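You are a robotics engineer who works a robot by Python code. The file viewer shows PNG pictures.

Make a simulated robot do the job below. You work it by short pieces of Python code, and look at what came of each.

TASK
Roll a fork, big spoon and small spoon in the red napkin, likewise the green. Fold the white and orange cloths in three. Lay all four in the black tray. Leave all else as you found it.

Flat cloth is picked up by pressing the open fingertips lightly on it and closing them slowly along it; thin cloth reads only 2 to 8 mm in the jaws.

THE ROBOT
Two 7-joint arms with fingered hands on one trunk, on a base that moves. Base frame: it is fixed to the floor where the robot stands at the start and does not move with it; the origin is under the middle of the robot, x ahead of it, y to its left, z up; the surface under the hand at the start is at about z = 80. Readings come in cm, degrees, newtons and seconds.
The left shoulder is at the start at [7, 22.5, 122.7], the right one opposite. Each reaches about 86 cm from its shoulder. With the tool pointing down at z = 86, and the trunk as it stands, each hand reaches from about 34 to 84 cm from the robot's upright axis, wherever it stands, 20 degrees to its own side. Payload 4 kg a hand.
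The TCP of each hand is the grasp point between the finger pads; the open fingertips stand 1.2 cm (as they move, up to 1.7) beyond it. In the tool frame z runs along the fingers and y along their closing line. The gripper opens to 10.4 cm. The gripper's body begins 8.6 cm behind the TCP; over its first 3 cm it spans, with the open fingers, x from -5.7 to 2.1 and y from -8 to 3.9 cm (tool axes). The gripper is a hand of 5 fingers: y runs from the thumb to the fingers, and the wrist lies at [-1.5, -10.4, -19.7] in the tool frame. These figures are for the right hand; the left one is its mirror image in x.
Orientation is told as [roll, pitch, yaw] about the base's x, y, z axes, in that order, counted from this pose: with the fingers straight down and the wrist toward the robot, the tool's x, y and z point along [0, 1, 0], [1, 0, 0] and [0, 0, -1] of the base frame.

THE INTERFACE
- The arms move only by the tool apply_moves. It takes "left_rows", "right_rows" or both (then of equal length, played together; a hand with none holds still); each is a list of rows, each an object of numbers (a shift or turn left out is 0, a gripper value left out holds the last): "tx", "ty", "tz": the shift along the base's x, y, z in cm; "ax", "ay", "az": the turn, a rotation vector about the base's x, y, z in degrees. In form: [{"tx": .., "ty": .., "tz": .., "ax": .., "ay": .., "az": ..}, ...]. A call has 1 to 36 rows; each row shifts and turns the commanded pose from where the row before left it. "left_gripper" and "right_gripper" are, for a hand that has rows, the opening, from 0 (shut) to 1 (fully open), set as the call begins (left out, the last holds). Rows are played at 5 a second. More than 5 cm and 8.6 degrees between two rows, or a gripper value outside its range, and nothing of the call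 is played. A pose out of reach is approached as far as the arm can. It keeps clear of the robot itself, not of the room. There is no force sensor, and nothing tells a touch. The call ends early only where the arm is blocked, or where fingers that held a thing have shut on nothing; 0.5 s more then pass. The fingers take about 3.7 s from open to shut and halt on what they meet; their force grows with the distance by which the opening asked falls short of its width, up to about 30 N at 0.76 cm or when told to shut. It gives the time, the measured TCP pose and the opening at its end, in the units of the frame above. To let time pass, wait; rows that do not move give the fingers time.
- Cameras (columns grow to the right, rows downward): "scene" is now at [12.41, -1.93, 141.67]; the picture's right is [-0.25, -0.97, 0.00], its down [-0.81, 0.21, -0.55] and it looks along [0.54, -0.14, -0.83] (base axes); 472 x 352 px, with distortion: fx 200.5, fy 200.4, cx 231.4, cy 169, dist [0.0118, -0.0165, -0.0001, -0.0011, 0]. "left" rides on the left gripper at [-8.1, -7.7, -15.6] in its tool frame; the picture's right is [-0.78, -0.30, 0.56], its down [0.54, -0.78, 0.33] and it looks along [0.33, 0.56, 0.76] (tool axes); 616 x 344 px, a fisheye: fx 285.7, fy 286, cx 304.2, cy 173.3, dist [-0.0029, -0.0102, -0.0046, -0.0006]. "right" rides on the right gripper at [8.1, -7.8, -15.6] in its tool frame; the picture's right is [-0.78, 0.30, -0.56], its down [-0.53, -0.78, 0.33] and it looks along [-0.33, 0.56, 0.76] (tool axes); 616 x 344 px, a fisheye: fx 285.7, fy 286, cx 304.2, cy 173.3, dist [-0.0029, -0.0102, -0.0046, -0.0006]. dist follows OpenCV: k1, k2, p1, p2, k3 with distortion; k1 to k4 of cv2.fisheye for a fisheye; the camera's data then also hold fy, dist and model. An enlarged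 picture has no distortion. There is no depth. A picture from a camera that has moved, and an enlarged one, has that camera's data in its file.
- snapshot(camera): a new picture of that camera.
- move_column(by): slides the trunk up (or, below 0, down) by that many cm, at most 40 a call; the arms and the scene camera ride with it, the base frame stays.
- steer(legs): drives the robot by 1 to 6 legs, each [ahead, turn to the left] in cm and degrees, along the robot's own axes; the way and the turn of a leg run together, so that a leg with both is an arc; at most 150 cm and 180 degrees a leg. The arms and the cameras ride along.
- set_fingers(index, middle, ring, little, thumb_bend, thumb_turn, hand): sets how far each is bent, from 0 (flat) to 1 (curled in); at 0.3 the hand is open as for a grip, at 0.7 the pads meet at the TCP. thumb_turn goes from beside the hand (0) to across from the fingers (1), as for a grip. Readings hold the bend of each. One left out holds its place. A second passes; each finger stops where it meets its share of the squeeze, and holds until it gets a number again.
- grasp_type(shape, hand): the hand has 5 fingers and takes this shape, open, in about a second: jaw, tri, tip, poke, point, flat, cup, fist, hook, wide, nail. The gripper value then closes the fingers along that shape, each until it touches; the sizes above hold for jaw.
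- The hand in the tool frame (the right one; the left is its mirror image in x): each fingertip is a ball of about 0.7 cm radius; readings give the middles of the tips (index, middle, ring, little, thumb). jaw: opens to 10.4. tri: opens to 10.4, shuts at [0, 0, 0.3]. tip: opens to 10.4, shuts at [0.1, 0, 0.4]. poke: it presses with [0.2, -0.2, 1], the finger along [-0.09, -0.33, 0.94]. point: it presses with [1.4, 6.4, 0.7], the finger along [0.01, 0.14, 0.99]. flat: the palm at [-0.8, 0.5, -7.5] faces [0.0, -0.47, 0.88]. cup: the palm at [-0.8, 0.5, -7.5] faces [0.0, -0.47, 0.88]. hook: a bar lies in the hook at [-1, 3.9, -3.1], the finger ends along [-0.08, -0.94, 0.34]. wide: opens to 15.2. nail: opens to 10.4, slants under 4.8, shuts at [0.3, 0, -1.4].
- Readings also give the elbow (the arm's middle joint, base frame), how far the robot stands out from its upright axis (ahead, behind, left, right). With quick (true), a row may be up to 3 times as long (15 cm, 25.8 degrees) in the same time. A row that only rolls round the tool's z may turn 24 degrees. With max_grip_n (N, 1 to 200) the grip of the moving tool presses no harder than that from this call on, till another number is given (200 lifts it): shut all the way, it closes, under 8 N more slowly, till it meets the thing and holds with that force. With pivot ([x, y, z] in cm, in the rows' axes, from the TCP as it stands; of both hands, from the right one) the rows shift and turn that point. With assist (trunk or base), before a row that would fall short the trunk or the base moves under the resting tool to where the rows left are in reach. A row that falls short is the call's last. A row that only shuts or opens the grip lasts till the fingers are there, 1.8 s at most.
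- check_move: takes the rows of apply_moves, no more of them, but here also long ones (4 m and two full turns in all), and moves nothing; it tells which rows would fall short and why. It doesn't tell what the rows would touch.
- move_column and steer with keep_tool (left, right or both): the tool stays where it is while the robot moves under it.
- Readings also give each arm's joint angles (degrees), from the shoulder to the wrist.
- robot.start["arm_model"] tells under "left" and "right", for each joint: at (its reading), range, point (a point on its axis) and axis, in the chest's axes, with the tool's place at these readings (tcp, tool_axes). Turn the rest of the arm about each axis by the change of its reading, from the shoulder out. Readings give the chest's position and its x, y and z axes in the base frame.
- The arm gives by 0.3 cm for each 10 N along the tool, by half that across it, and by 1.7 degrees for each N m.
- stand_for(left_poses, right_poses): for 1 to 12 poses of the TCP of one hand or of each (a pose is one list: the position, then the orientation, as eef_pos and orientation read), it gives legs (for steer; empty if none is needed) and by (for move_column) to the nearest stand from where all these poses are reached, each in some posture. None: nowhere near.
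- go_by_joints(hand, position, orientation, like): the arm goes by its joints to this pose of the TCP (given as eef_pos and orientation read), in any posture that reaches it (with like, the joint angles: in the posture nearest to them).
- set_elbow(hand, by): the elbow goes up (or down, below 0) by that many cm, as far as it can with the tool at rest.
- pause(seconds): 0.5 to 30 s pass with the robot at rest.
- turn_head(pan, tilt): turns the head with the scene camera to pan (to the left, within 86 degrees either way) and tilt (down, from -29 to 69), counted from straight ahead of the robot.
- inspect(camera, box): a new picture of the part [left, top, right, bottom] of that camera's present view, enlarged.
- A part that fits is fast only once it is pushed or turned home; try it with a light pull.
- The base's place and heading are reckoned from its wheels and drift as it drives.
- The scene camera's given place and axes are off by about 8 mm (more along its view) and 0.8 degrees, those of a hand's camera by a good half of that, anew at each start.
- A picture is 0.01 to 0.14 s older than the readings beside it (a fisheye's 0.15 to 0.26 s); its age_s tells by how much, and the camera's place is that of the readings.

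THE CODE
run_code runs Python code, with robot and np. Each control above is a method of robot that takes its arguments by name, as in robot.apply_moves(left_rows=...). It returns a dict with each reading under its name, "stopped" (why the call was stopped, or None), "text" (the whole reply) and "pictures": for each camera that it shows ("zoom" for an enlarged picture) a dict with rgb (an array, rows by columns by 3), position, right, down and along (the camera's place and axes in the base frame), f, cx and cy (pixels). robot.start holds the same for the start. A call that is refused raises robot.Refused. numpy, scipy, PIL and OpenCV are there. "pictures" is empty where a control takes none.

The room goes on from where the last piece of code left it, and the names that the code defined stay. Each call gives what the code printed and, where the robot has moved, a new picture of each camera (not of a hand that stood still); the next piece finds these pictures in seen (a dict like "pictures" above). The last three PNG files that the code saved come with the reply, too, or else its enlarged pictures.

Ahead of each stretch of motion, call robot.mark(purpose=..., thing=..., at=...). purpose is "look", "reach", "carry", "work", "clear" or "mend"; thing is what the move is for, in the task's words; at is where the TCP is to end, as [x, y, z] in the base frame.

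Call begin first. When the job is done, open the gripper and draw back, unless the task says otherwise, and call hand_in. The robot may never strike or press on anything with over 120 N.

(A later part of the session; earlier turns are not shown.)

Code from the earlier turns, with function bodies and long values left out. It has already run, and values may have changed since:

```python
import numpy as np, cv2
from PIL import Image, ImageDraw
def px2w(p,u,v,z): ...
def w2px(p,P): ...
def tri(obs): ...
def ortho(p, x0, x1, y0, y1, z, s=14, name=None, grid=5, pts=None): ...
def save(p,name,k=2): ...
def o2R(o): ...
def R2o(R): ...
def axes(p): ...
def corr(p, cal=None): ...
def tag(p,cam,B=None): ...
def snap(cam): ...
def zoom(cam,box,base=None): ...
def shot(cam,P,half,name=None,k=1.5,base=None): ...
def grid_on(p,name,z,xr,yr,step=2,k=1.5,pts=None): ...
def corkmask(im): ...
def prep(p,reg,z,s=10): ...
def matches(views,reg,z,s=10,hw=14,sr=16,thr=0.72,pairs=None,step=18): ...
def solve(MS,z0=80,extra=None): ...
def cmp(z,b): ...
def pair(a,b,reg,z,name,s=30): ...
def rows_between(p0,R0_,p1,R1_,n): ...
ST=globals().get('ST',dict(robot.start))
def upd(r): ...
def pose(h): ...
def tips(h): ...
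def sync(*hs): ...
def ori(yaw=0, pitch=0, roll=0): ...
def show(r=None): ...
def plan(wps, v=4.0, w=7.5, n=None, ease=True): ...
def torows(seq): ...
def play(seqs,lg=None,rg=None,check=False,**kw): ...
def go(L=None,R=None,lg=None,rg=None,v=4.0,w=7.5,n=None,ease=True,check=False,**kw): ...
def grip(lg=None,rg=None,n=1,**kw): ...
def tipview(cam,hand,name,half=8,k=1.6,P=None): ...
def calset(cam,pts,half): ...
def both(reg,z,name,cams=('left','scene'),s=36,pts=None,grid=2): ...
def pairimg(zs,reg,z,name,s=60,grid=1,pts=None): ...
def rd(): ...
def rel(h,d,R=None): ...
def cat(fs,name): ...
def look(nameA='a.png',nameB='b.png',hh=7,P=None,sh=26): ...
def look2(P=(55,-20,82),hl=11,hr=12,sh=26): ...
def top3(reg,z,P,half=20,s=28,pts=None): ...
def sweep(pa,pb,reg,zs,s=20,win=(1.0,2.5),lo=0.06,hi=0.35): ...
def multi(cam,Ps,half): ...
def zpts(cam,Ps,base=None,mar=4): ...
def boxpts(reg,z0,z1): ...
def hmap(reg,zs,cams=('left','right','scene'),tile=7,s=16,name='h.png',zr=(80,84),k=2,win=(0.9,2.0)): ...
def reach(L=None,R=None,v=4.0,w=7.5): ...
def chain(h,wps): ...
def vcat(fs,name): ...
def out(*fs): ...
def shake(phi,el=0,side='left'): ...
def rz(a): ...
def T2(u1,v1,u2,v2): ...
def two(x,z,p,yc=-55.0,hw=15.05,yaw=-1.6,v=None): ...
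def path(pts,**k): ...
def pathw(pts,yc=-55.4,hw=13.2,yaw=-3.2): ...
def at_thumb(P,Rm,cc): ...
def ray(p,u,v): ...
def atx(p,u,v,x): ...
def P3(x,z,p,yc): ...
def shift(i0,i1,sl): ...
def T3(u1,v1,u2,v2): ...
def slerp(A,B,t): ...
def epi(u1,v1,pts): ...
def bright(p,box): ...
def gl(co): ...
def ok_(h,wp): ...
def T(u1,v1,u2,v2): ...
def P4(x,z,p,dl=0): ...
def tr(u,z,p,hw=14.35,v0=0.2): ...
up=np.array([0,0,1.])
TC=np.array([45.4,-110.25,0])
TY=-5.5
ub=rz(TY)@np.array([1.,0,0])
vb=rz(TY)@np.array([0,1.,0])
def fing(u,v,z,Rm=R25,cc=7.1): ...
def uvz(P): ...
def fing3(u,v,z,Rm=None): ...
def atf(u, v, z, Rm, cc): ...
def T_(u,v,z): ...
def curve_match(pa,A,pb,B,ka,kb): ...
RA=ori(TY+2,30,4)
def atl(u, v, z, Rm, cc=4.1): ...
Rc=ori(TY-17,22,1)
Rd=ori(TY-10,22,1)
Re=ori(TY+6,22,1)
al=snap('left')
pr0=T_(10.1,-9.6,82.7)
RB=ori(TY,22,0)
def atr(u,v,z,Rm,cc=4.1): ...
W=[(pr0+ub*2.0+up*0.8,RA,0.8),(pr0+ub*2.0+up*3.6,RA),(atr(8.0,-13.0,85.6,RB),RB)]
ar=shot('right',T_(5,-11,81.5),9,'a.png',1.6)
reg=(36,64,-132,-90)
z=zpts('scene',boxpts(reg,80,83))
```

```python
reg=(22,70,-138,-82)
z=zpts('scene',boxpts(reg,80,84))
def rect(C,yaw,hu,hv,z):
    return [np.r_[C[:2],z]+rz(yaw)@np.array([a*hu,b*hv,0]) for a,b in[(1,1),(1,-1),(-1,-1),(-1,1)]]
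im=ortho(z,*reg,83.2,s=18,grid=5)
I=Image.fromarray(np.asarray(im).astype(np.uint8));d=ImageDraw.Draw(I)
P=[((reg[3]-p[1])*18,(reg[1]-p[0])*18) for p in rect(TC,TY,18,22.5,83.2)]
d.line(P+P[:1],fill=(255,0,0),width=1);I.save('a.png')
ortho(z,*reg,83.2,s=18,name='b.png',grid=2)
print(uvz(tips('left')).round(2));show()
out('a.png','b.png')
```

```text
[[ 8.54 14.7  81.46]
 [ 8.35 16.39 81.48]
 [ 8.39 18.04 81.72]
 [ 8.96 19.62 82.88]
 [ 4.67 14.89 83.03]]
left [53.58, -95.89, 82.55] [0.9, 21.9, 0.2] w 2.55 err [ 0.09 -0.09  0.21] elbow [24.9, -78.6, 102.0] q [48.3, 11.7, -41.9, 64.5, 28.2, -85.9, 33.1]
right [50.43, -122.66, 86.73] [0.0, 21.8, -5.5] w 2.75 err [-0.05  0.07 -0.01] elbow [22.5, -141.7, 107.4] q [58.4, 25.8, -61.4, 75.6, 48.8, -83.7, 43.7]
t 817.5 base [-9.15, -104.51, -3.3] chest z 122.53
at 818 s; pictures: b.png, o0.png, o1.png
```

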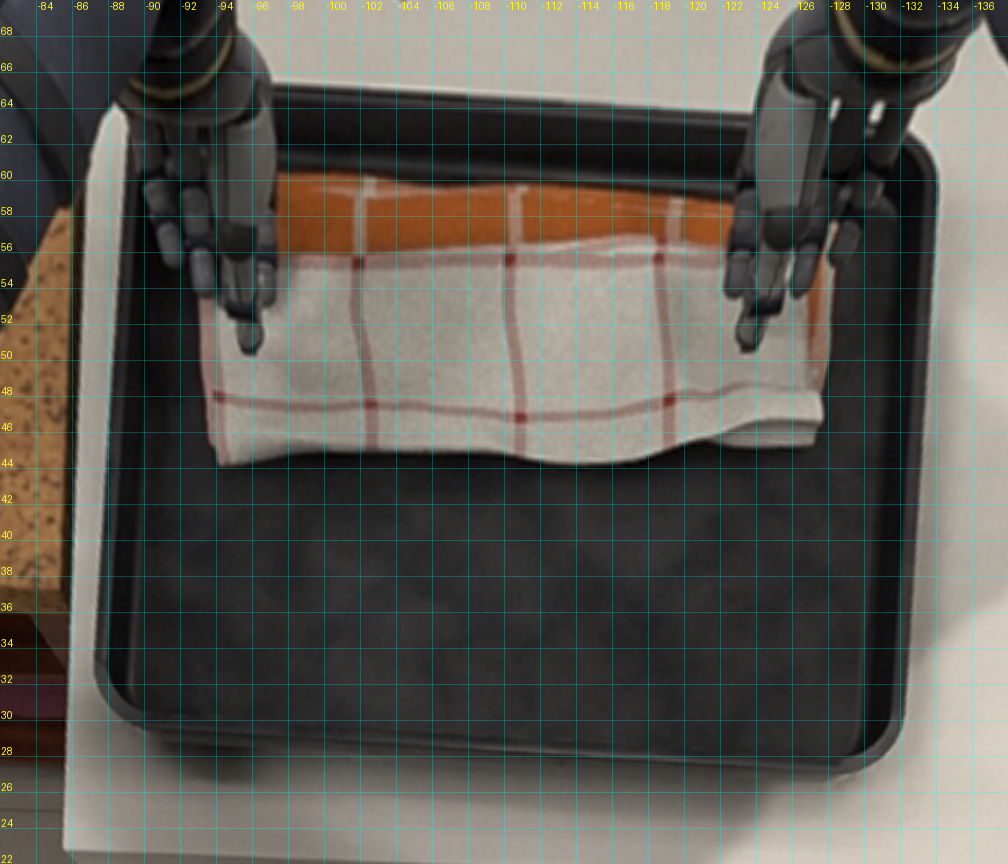

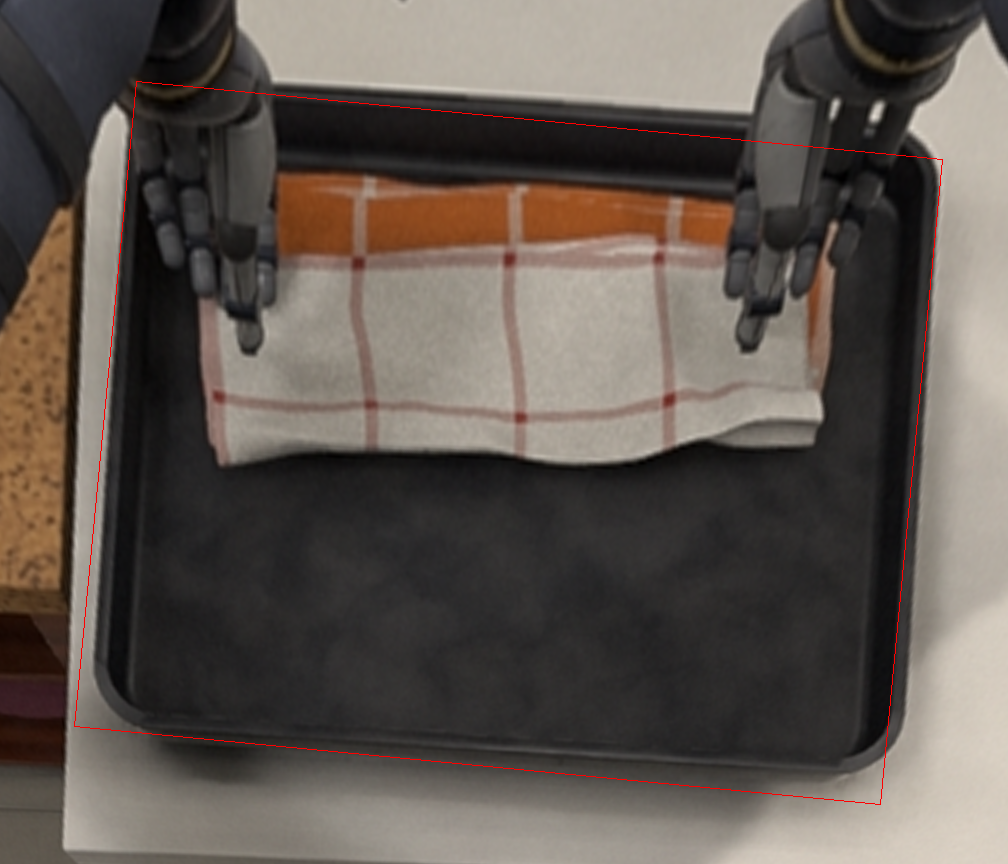

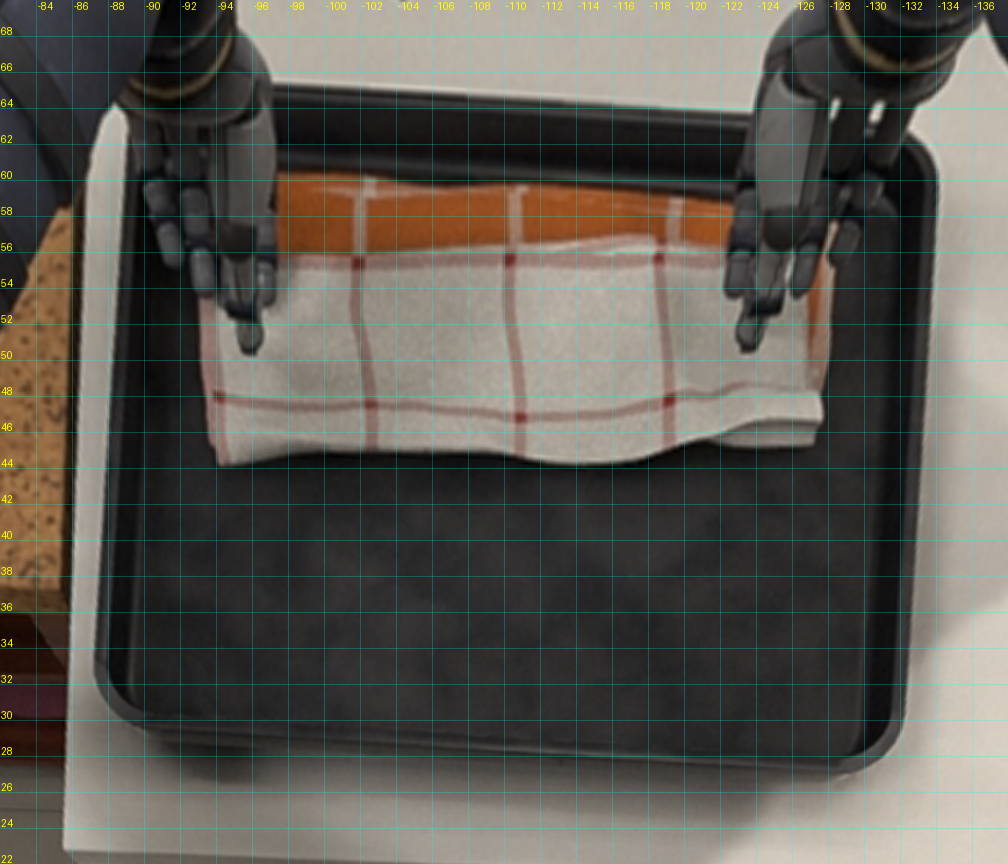

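```python
reg=(42,60,-131,-108)
H,Cq=hmap(reg,np.arange(80.0,85.01,0.15),name='h.png',zr=(80,85),k=2)
b=shot('scene',T_(3,-13,82),6,'b.png',2)
al=snap('left'); save(al,'c.png',2.2)
out('h.png','b.png','c.png')
```

```text
at 818 s; pictures: o0.png, o1.png, o2.png
```

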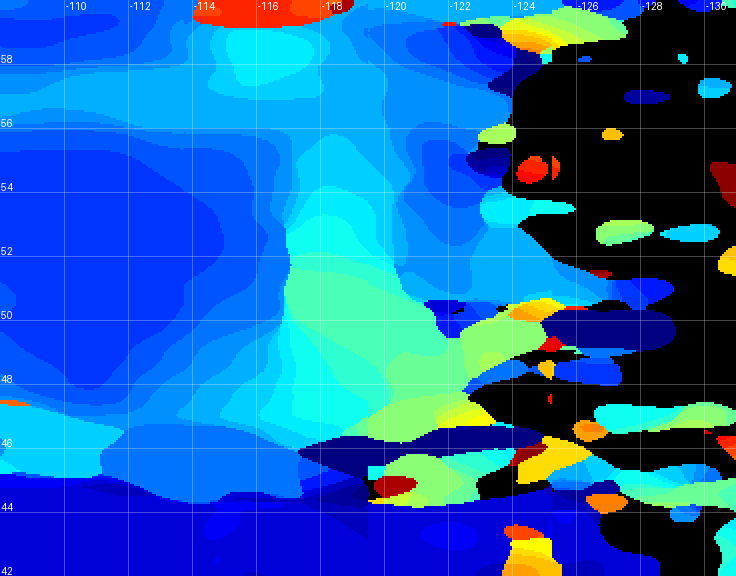

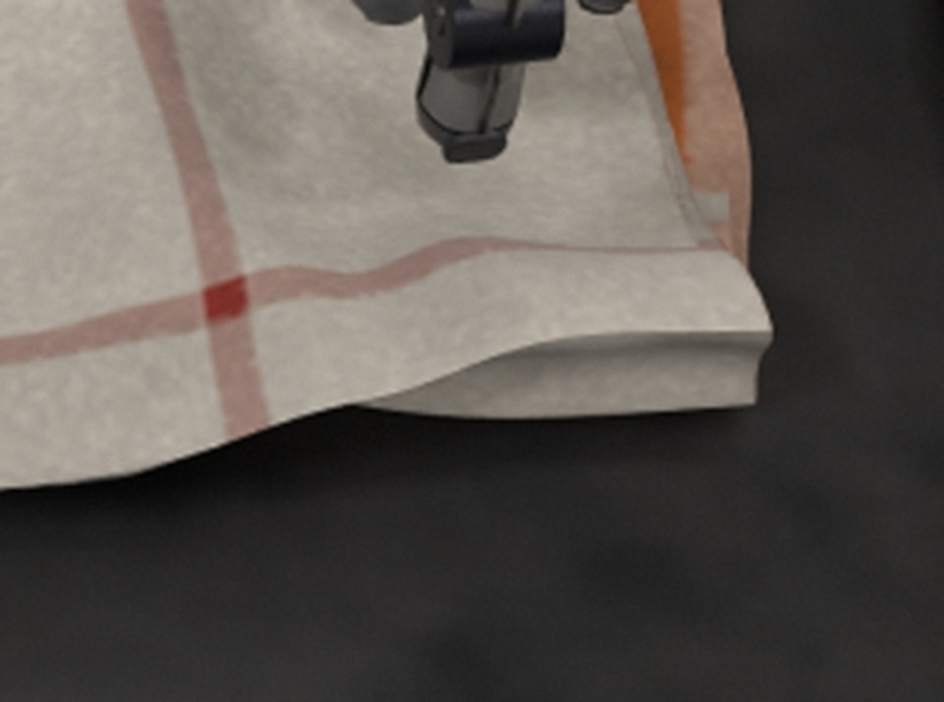

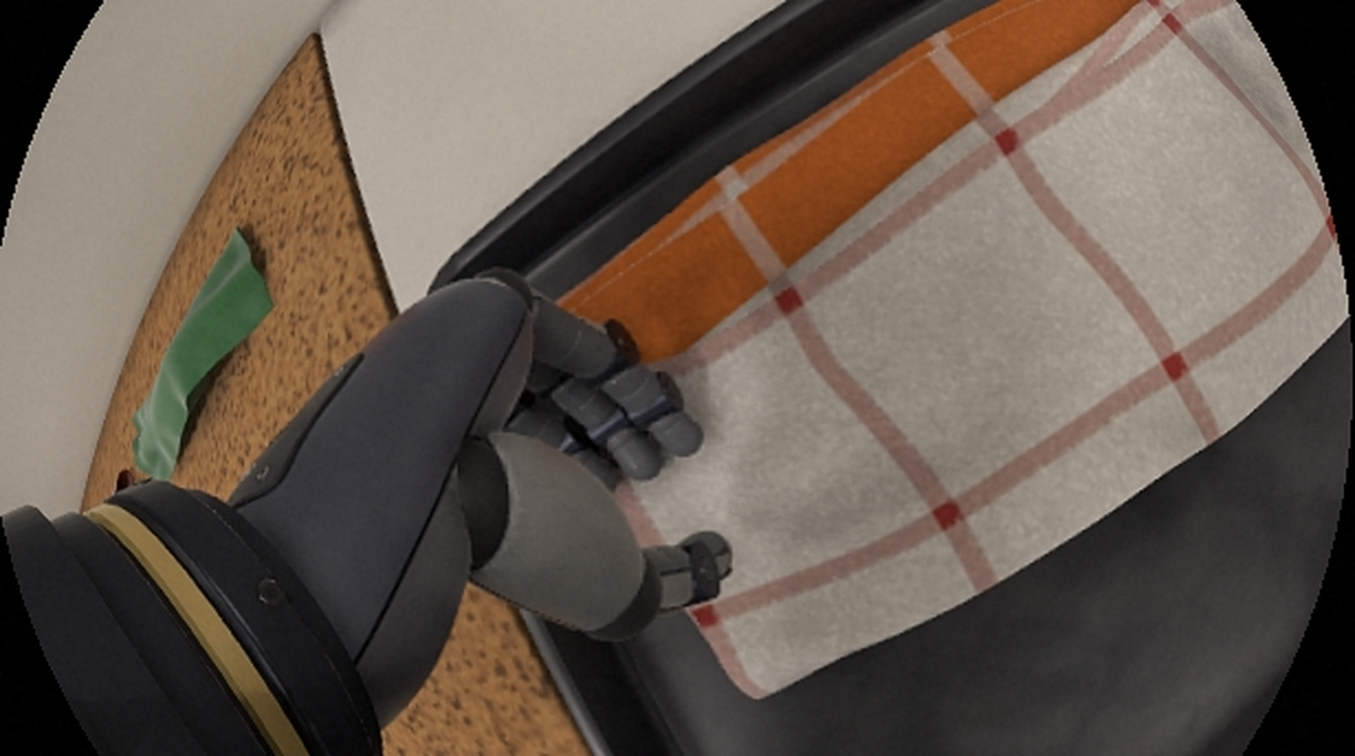

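```python
RB=ori(TY+4,18,5)
W=[(atr(4.8,-14.6,84.2,RB),RB),(atr(3.9,-14.6,82.6,RB),RB,0.7),(atr(3.1,-14.6,81.55,RB),RB,0.5)]
robot.mark(purpose='mend',thing='white cloth',at=[float(x) for x in W[-1][0]])
go(R=W,v=1.5)
pl=pose('left')[0];Rl=pose('left')[1];pr=pose('right')[0]
Lw=[(pl+up*2.5,Rl,1.0),(T_(2,16,96),ori(TY,0,0))]
Rw=[(pr+up*2.5,RB,1.0),(T_(0,-15,96),ori(TY,0,0))]
robot.mark(purpose='clear',thing='white cloth',at=[float(x) for x in Rw[-1][0]])
go(L=Lw,R=Rw,v=3.5)
rd()
reg=(26,66,-134,-86)
z=zpts('scene',boxpts(reg,80,83)); save(z,'a.png',2); ortho(z,*reg,81.3,s=20,name='b.png',grid=2)
H,Cq=hmap((42,64,-131,-91),np.arange(80.0,85.01,0.15),name='h.png',zr=(80,85),k=1)
out('a.png','b.png','h.png')
```

```text
at 822 s; pictures: scene, right, left, o0.png, o1.png, o2.png
```

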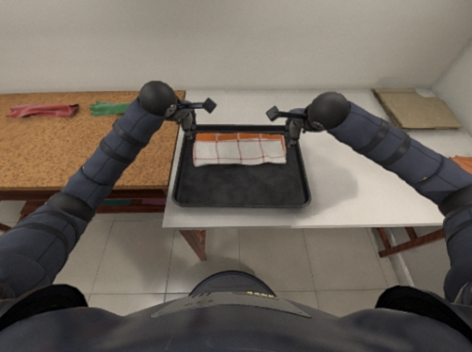

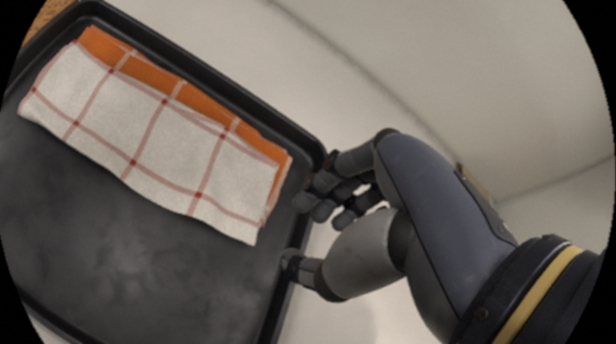

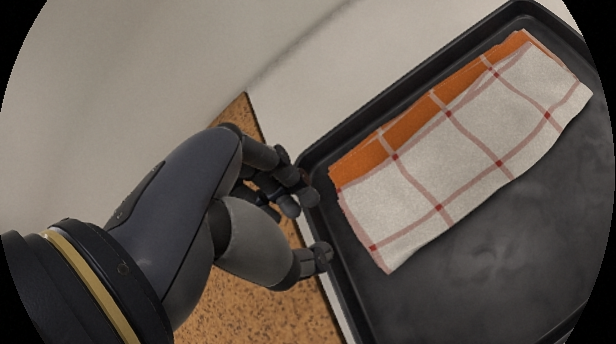

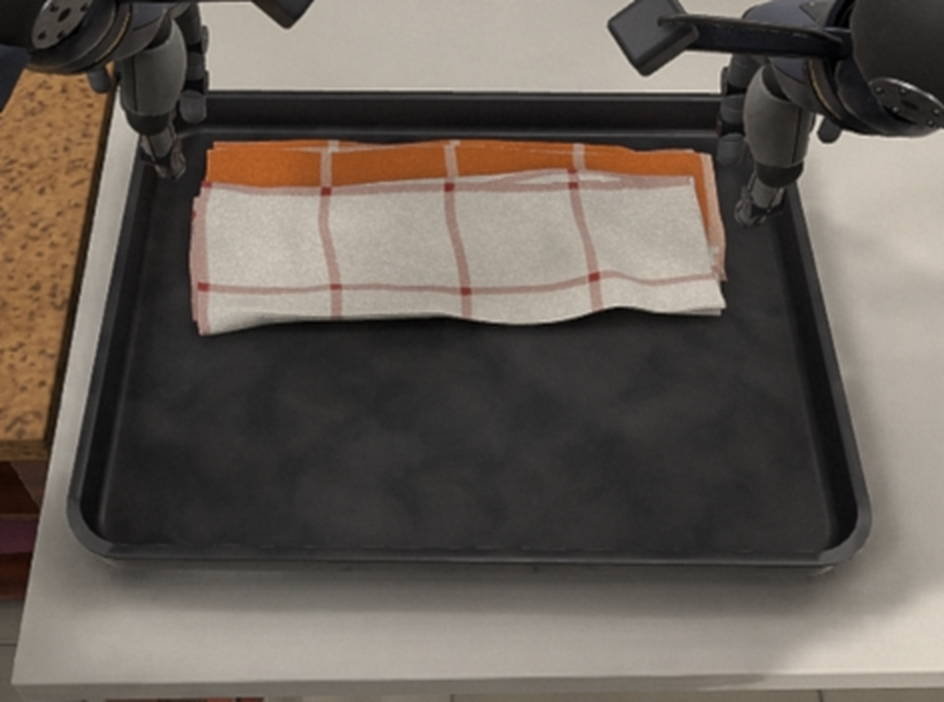

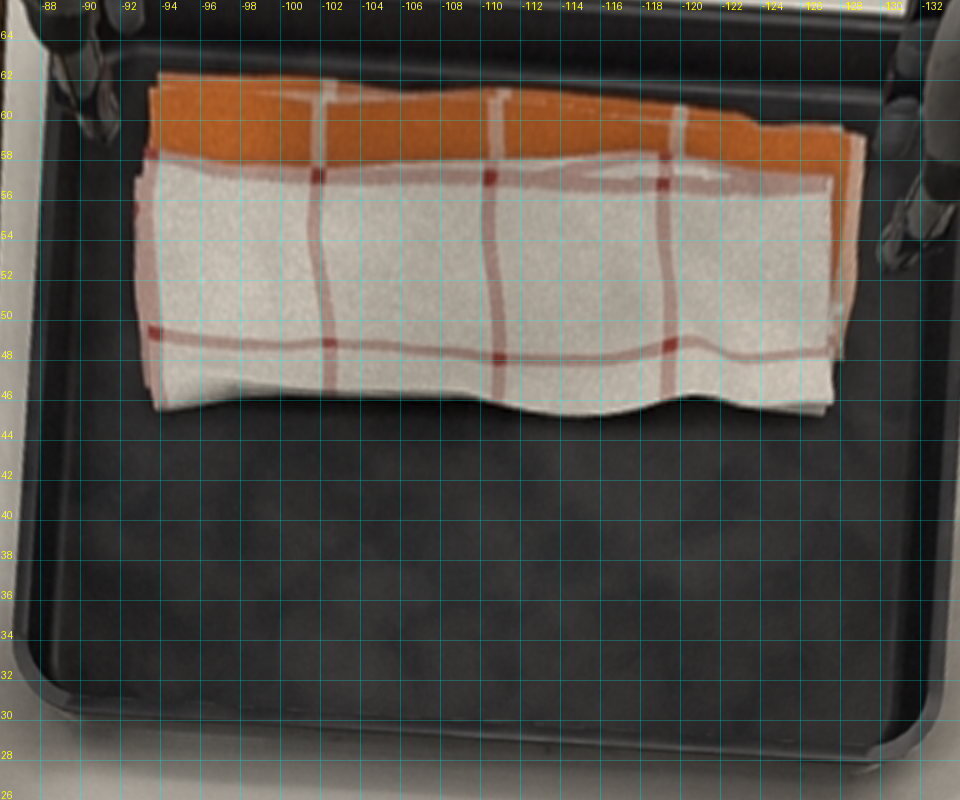

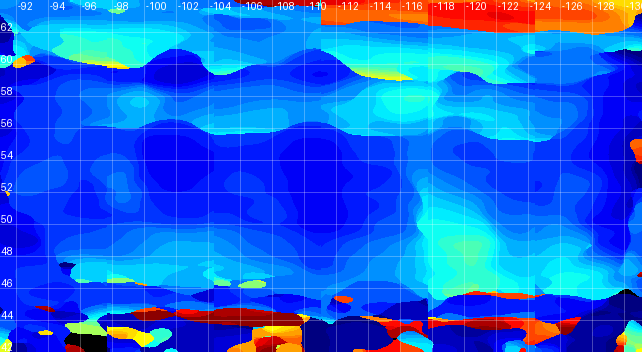

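```python
TC_old=TC.copy();TC=np.array([46.2,-110.6,0.]);TY=-3.7;ub=rz(TY)@np.array([1.,0,0]);vb=rz(TY)@np.array([0,1.,0])
print(ST['stands out'])
b=np.array(ST['robot x, y, heading'],float)
tgt=np.array([3.5,-59.0]);d=tgt-b[:2];ang=np.degrees(np.arctan2(d[1],d[0]))
legs=[[0,float(ang-b[2])],[float(np.hypot(*d)),0],[0,float(-ang)]];print(legs)
robot.mark(purpose='reach',thing='green napkin roll',at=[78.5,-72.0,81.0])
upd(robot.steer(legs=legs));sync();show()
print(ST['stopped'])
reg=(66,90,-80,-38)
z=zpts('scene',boxpts(reg,80,84)); save(z,'a.png',2); ortho(z,*reg,81,s=24,name='b.png',grid=2)
out('a.png','b.png')
```

```text
[63.0, 27.0, 43.0, 52.0]
[[0, 77.76614957139938], [47.235395626584946, 0], [0, -74.46614957139938]]
left [0.29, -23.48, 95.99] [0.1, 0.1, 71.9] w 2.57 err [0. 0. 0.] elbow [-28.6, -45.1, 100.7] q [41.9, 24.7, -38.3, 107.5, 23.5, -94.4, 39.8]
right [29.08, -35.01, 95.91] [0.0, -0.1, 71.8] w 2.75 err [0. 0. 0.] elbow [47.5, -67.8, 108.2] q [52.5, 44.1, -56.9, 116.3, 35.4, -87.4, 60.2]
t 831.4 base [-2.5, -82.33, 74.2] chest z 122.4
stopped in leg 2: the robot was blocked (the scanner: something stands in the base's way); the commanded pose is now the measured one
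at 831 s; pictures: scene, right, left, b.png, o0.png, o1.png
```

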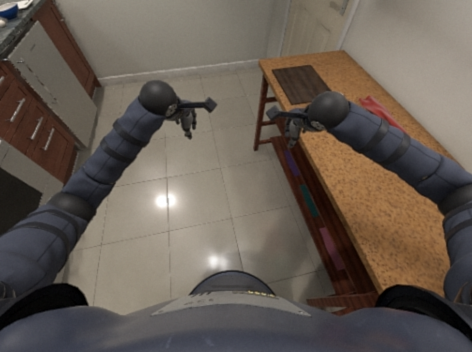

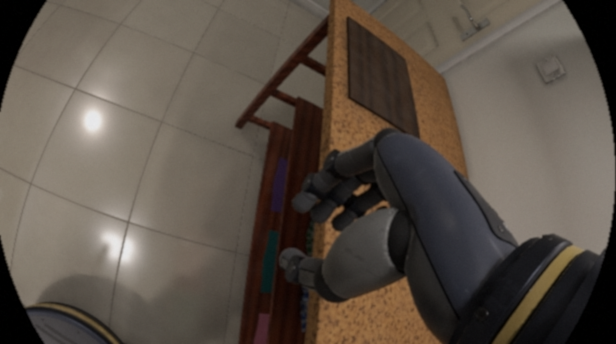

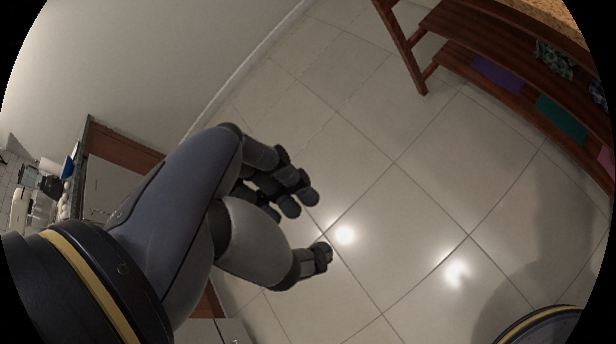

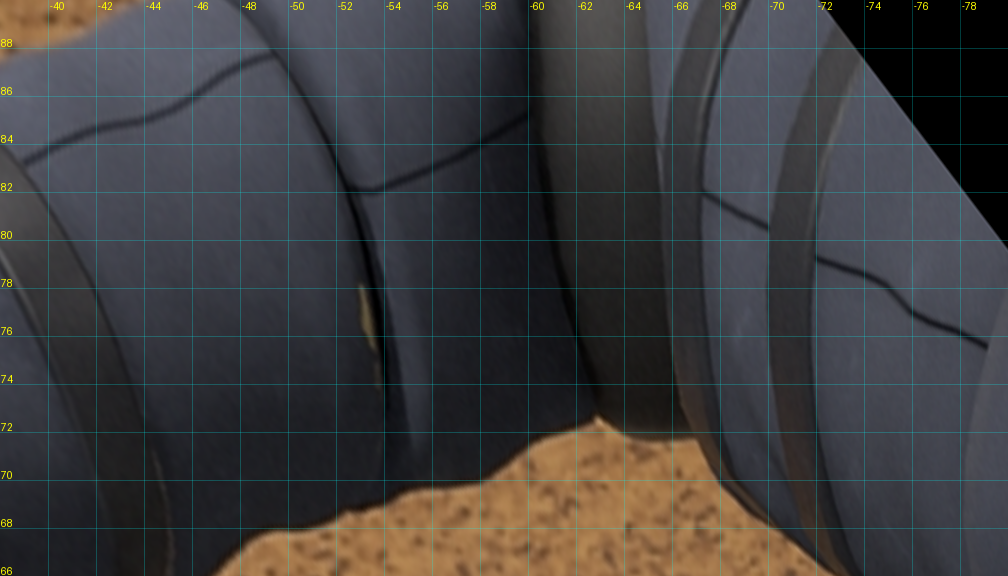

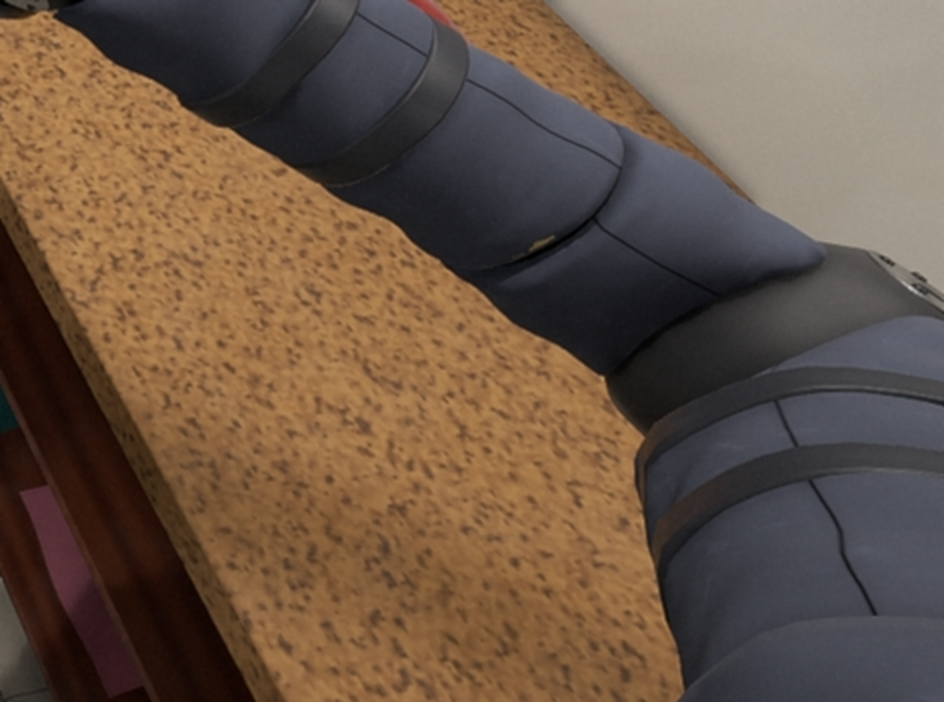

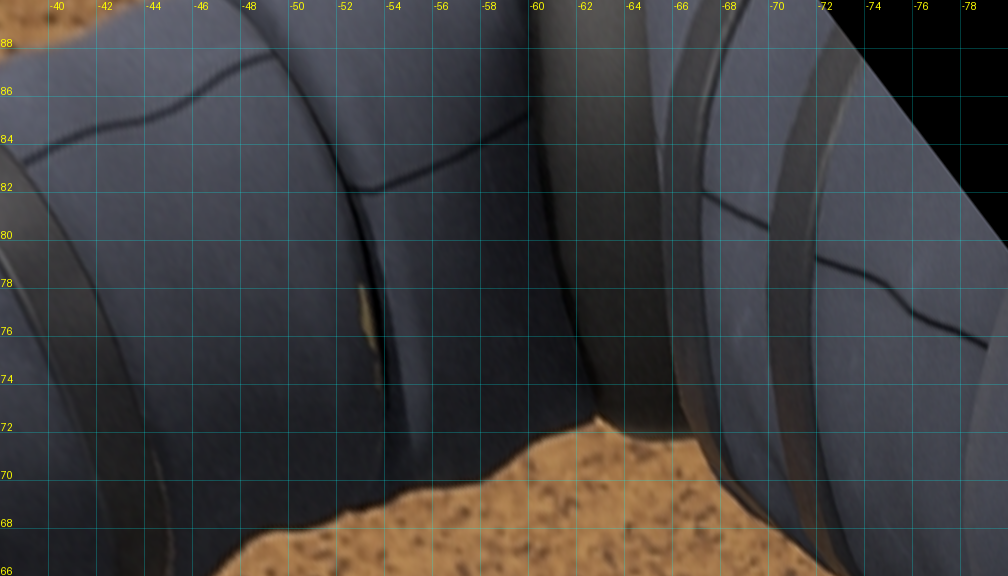

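```python
p=snap('scene')
z=zoom('scene',[170,230,400,330]); save(z,'a.png',2)
ortho(p,-50,70,-110,50,2,s=6,name='b.png',grid=10)
for q in [(306,299),(306,312),(375,293),(254,148)]:
    print(q,px2w(p,q[0],q[1],3).round(1))
out('a.png','b.png')
print(ST['text'][:1500])
```

```text
(306, 299) [ 42.6 -80.2   3. ]
(306, 312) [ 39.8 -85.8   3. ]
(375, 293) [ 83.3 -88.7   3. ]
(254, 148) [50.7 35.1  3. ]
t: 0.0
left_eef_pos: [42.35, 21.63, 94.48]
left_orientation: [0.0, 0.0, 0.0]
left_gripper_width: 10.37
left_shape: jaw
left_bend: [0.3, 0.3, 0.3, 0.3, 0.3, 0.97]
left_fingertips: [[-0.69, 5.76, 0.32], [1.1, 5.9, 0.44], [2.83, 5.96, 0.08], [4.28, 5.74, -1.89], [0.06, -5.85, 0.2]]
left_joint angles: [6.7, 17.3, -6.6, 138.8, 11.8, -105.8, 17.9]
left_elbow: [12.7, 32.1, 91.5]
right_eef_pos: [46.71, -17.48, 99.08]
right_orientation: [-0.1, 0.1, 0.0]
right_gripper_width: 10.37
right_shape: jaw
right_bend: [0.3, 0.3, 0.3, 0.3, 0.3, 0.97]
right_fingertips: [[0.58, 5.85, 0.27], [-1.06, 5.99, 0.33], [-2.78, 5.9, 0.01], [-4.34, 5.77, -1.9], [-0.02, -5.93, 0.2]]
right_joint angles: [46.1, 46.6, -48.3, 132.0, 36.9, -97.8, 61.0]
right_elbow: [25.0, -45.5, 107.1]
trunk travel left (down, up): [-72.2, 21.8]
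robot x, y, heading: [-0.22, 0.23, -0.2]
stands out: [54.0, 27.0, 38.0, 53.0]
chest position: [0.02, -0.0, 122.66]
chest axes: [[1.0, 0.0, -0.0001], [0.0, 1.0, 0.0], [0.0001, 0.0, 1.0]]
head pan, tilt: [-14.6, 56.4]
at 831 s; pictures: b.png, o0.png, o1.png
```

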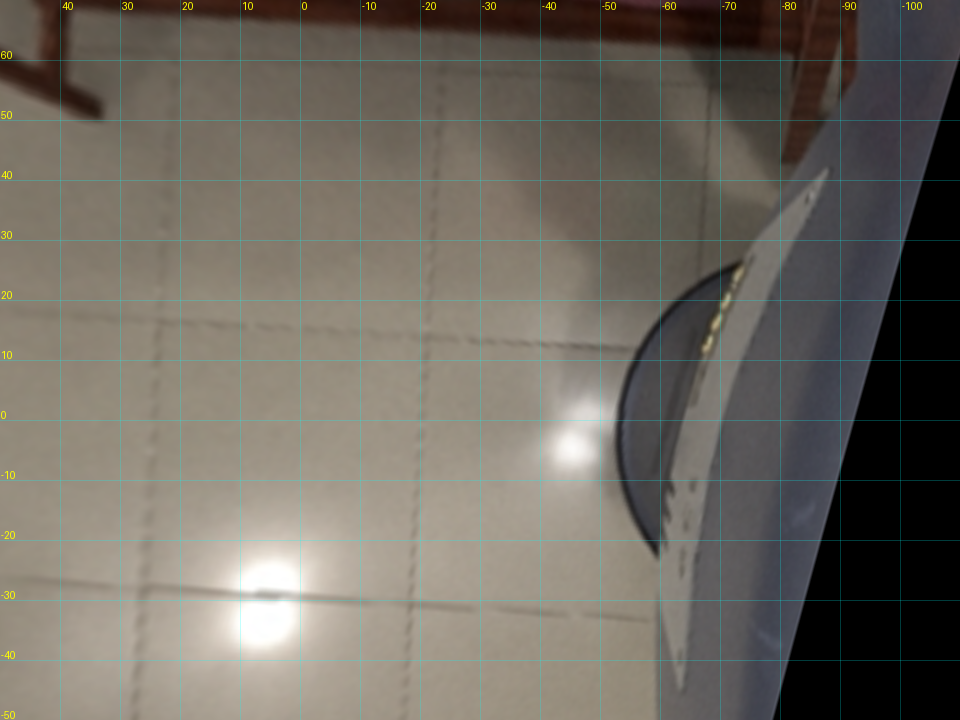

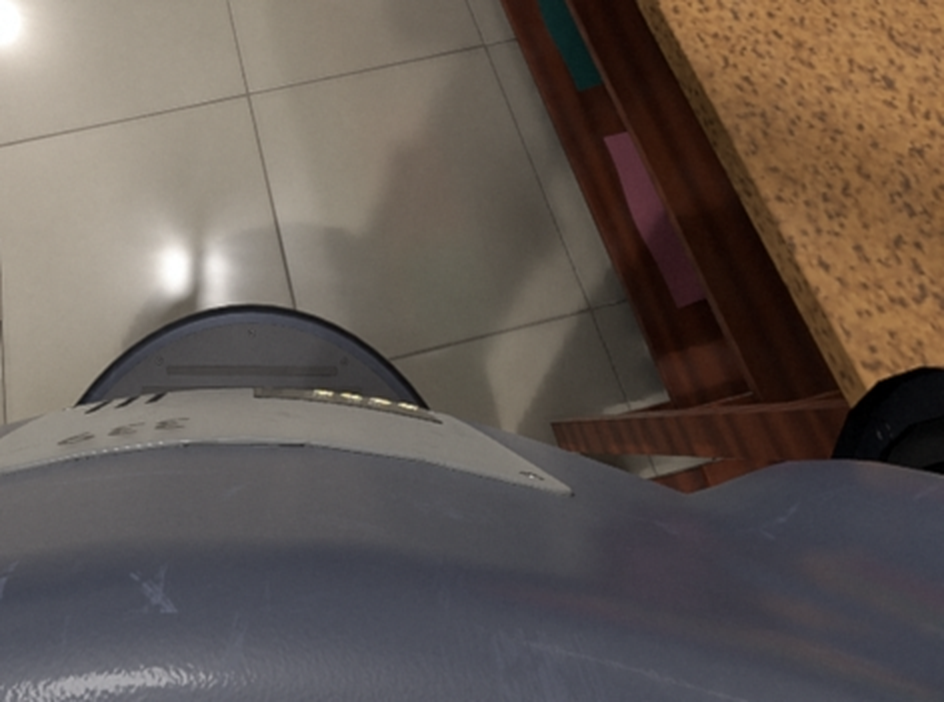

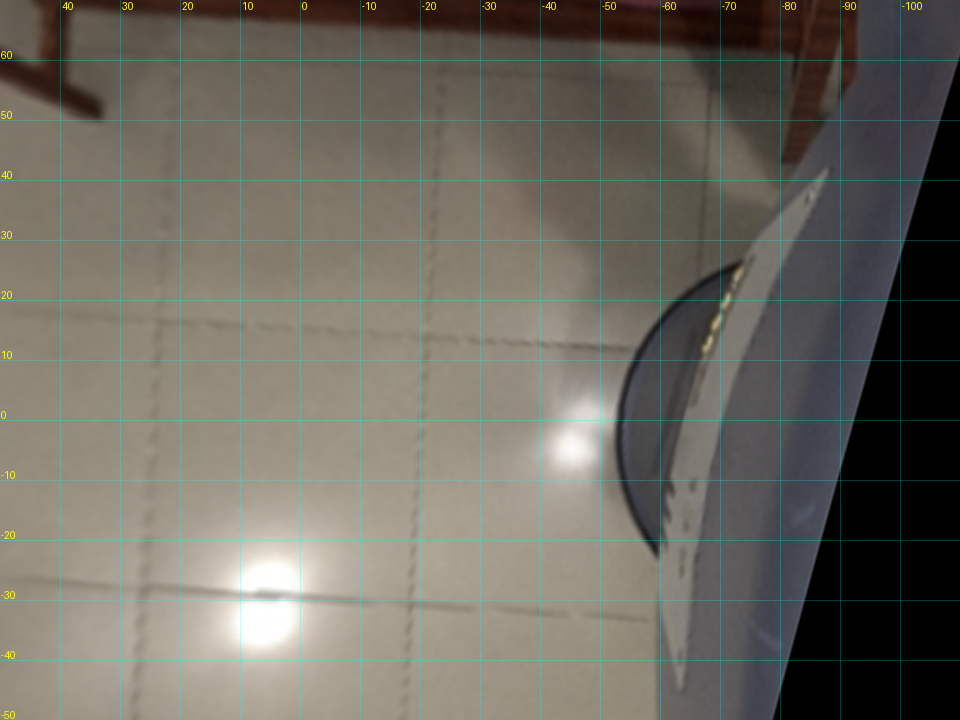

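```python
robot.mark(purpose='reach',thing='green napkin roll',at=[78.5,-72.0,81.0])
upd(robot.steer(legs=[[0,17.8],[17.3,0],[9.8,-92]]));sync();show()
print(ST['stopped'])
reg=(66,90,-80,-38)
z=zpts('scene',boxpts(reg,80,84)); save(z,'a.png',2); ortho(z,*reg,81,s=24,name='b.png',grid=2)
out('a.png','b.png')
```

```text
left [-2.78, -23.47, 95.99] [0.1, 0.1, 74.8] w 2.57 err [0. 0. 0.] elbow [-30.5, -46.6, 100.7] q [41.9, 24.7, -38.3, 107.5, 23.5, -94.4, 39.8]
right [26.57, -33.49, 95.91] [0.0, -0.1, 74.8] w 2.75 err [0. 0. 0.] elbow [46.7, -65.3, 108.2] q [52.5, 44.1, -56.9, 116.3, 35.4, -87.4, 60.2]
t 834.2 base [-2.56, -81.75, 76.9] chest z 122.4
stopped in leg 1: the robot was blocked (the scanner: something stands in the base's way); the commanded pose is now the measured one
at 834 s; pictures: scene, right, left, b.png, o0.png, o1.png
```

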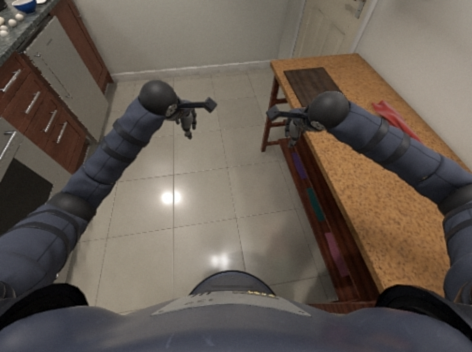

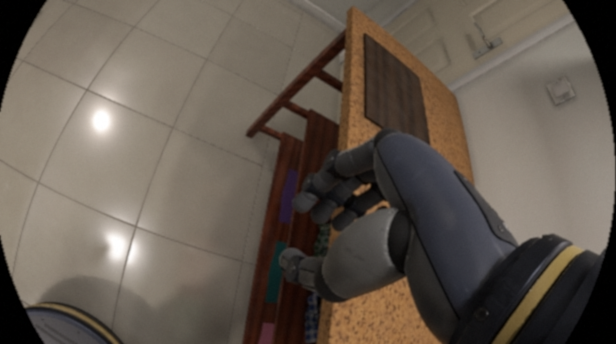

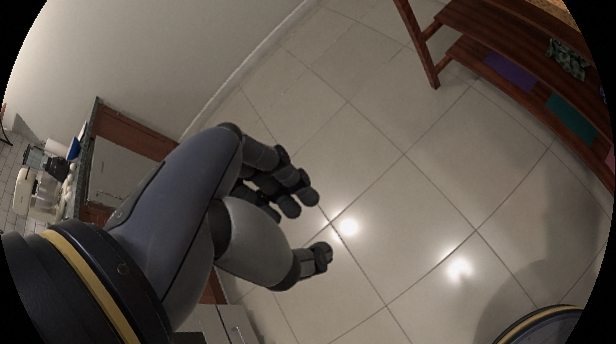

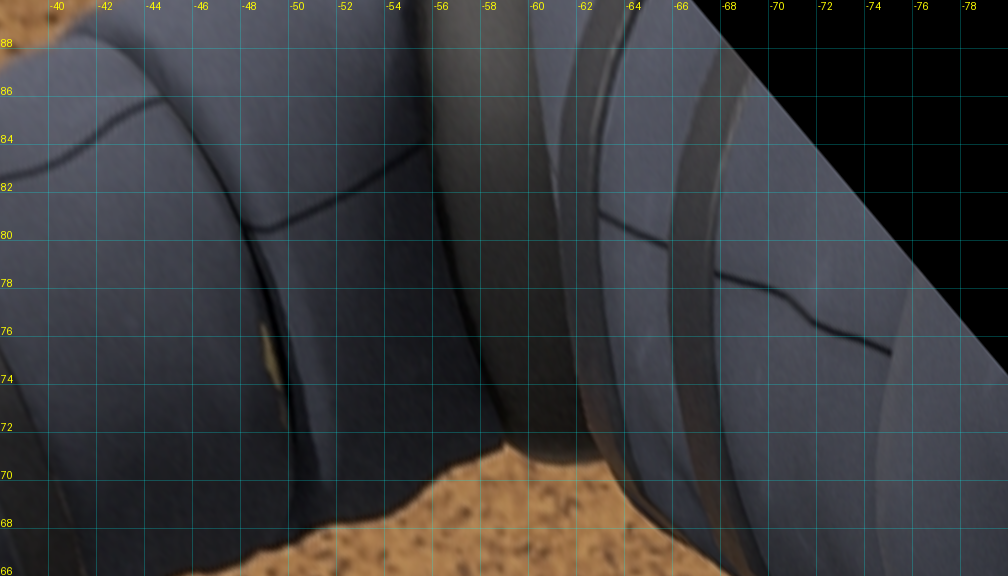

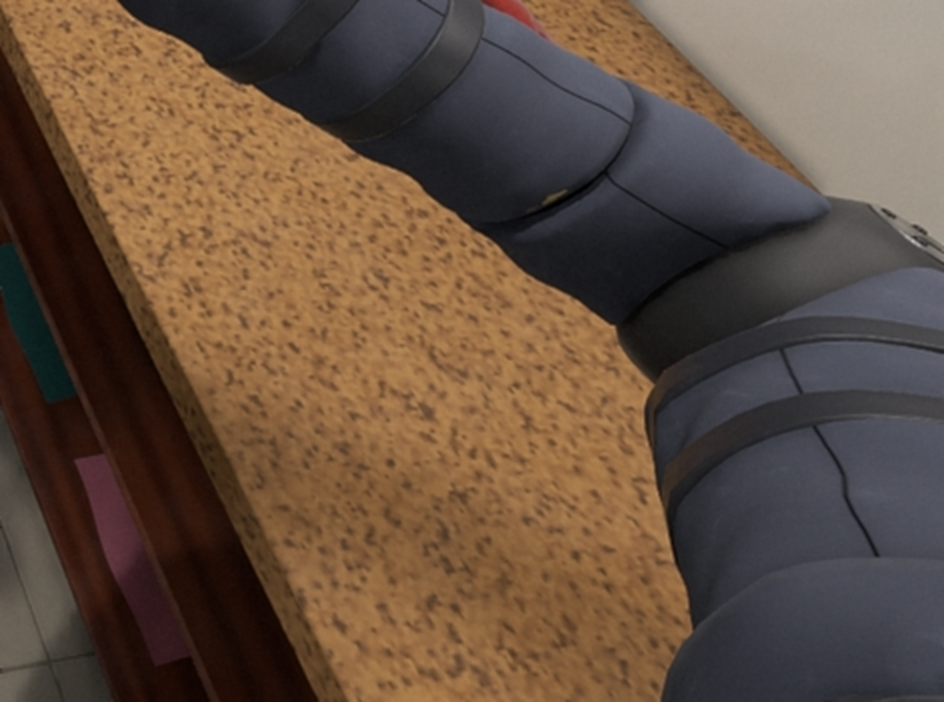

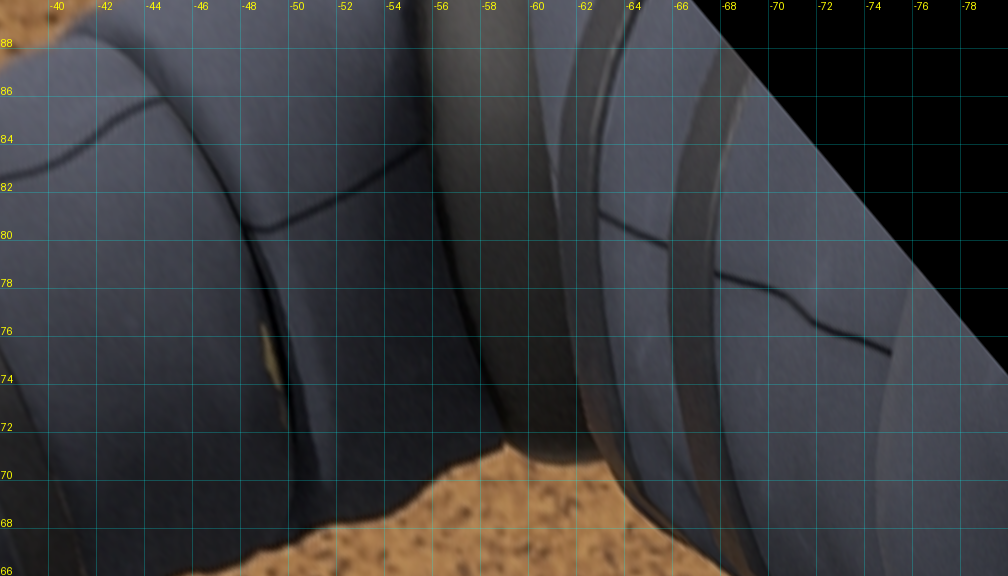

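```python
robot.mark(purpose='mend',thing='green napkin roll',at=[78.5,-72.0,81.0])
upd(robot.steer(legs=[[-17,0]]));sync()
print(ST['stopped'],ST['robot x, y, heading'])
if not ST['stopped']:
    b=np.array(ST['robot x, y, heading'],float)
    # straight to the start of an arc that ends at the stance
    Rr=13.0;end=np.array([3.5,-59.0]);best=None
    for h in np.arange(85,110,0.1):
        hr=np.radians(h);s=end-Rr*np.array([np.sin(hr),1-np.cos(hr)]);d=s-b[:2];e=abs(np.degrees(np.arctan2(d[1],d[0]))-h)
        if best is None or e<best[0]: best=(e,h,np.hypot(*d),s)
    print(best)
    e,h,L_,s=best
    robot.mark(purpose='reach',thing='green napkin roll',at=[78.5,-72.0,81.0])
    upd(robot.steer(legs=[[0,float(h-b[2])],[float(L_),0],[float(Rr*np.radians(h)),float(-h)]]));sync()
show();print(ST['stopped'])
if not ST['stopped']:
    reg=(66,90,-80,-38)
    z=zpts('scene',boxpts(reg,80,84)); save(z,'a.png',2); ortho(z,*reg,81,s=24,name='b.png',grid=2)
    out('a.png','b.png')
```

```text
None [-6.28, -98.91, 77.2]
(np.float64(0.03007556662009847), np.float64(96.99999999999932), np.float64(25.51753827769848), array([ -9.40309997, -73.58430146]))
left [59.83, -40.93, 96.04] [0.2, 0.1, 1.4] w 2.57 err [0. 0. 0.] elbow [29.8, -20.9, 100.8] q [41.9, 24.7, -38.2, 107.5, 23.5, -94.5, 39.7]
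right [58.53, -71.92, 95.92] [0.1, -0.1, 1.3] w 2.75 err [0. 0. 0.] elbow [33.8, -100.2, 108.1] q [52.5, 44.1, -56.8, 116.4, 35.4, -87.5, 60.2]
t 843.1 base [3.47, -57.42, 3.6] chest z 122.4
None
at 843 s; pictures: scene, right, left, b.png, o0.png, o1.png
```

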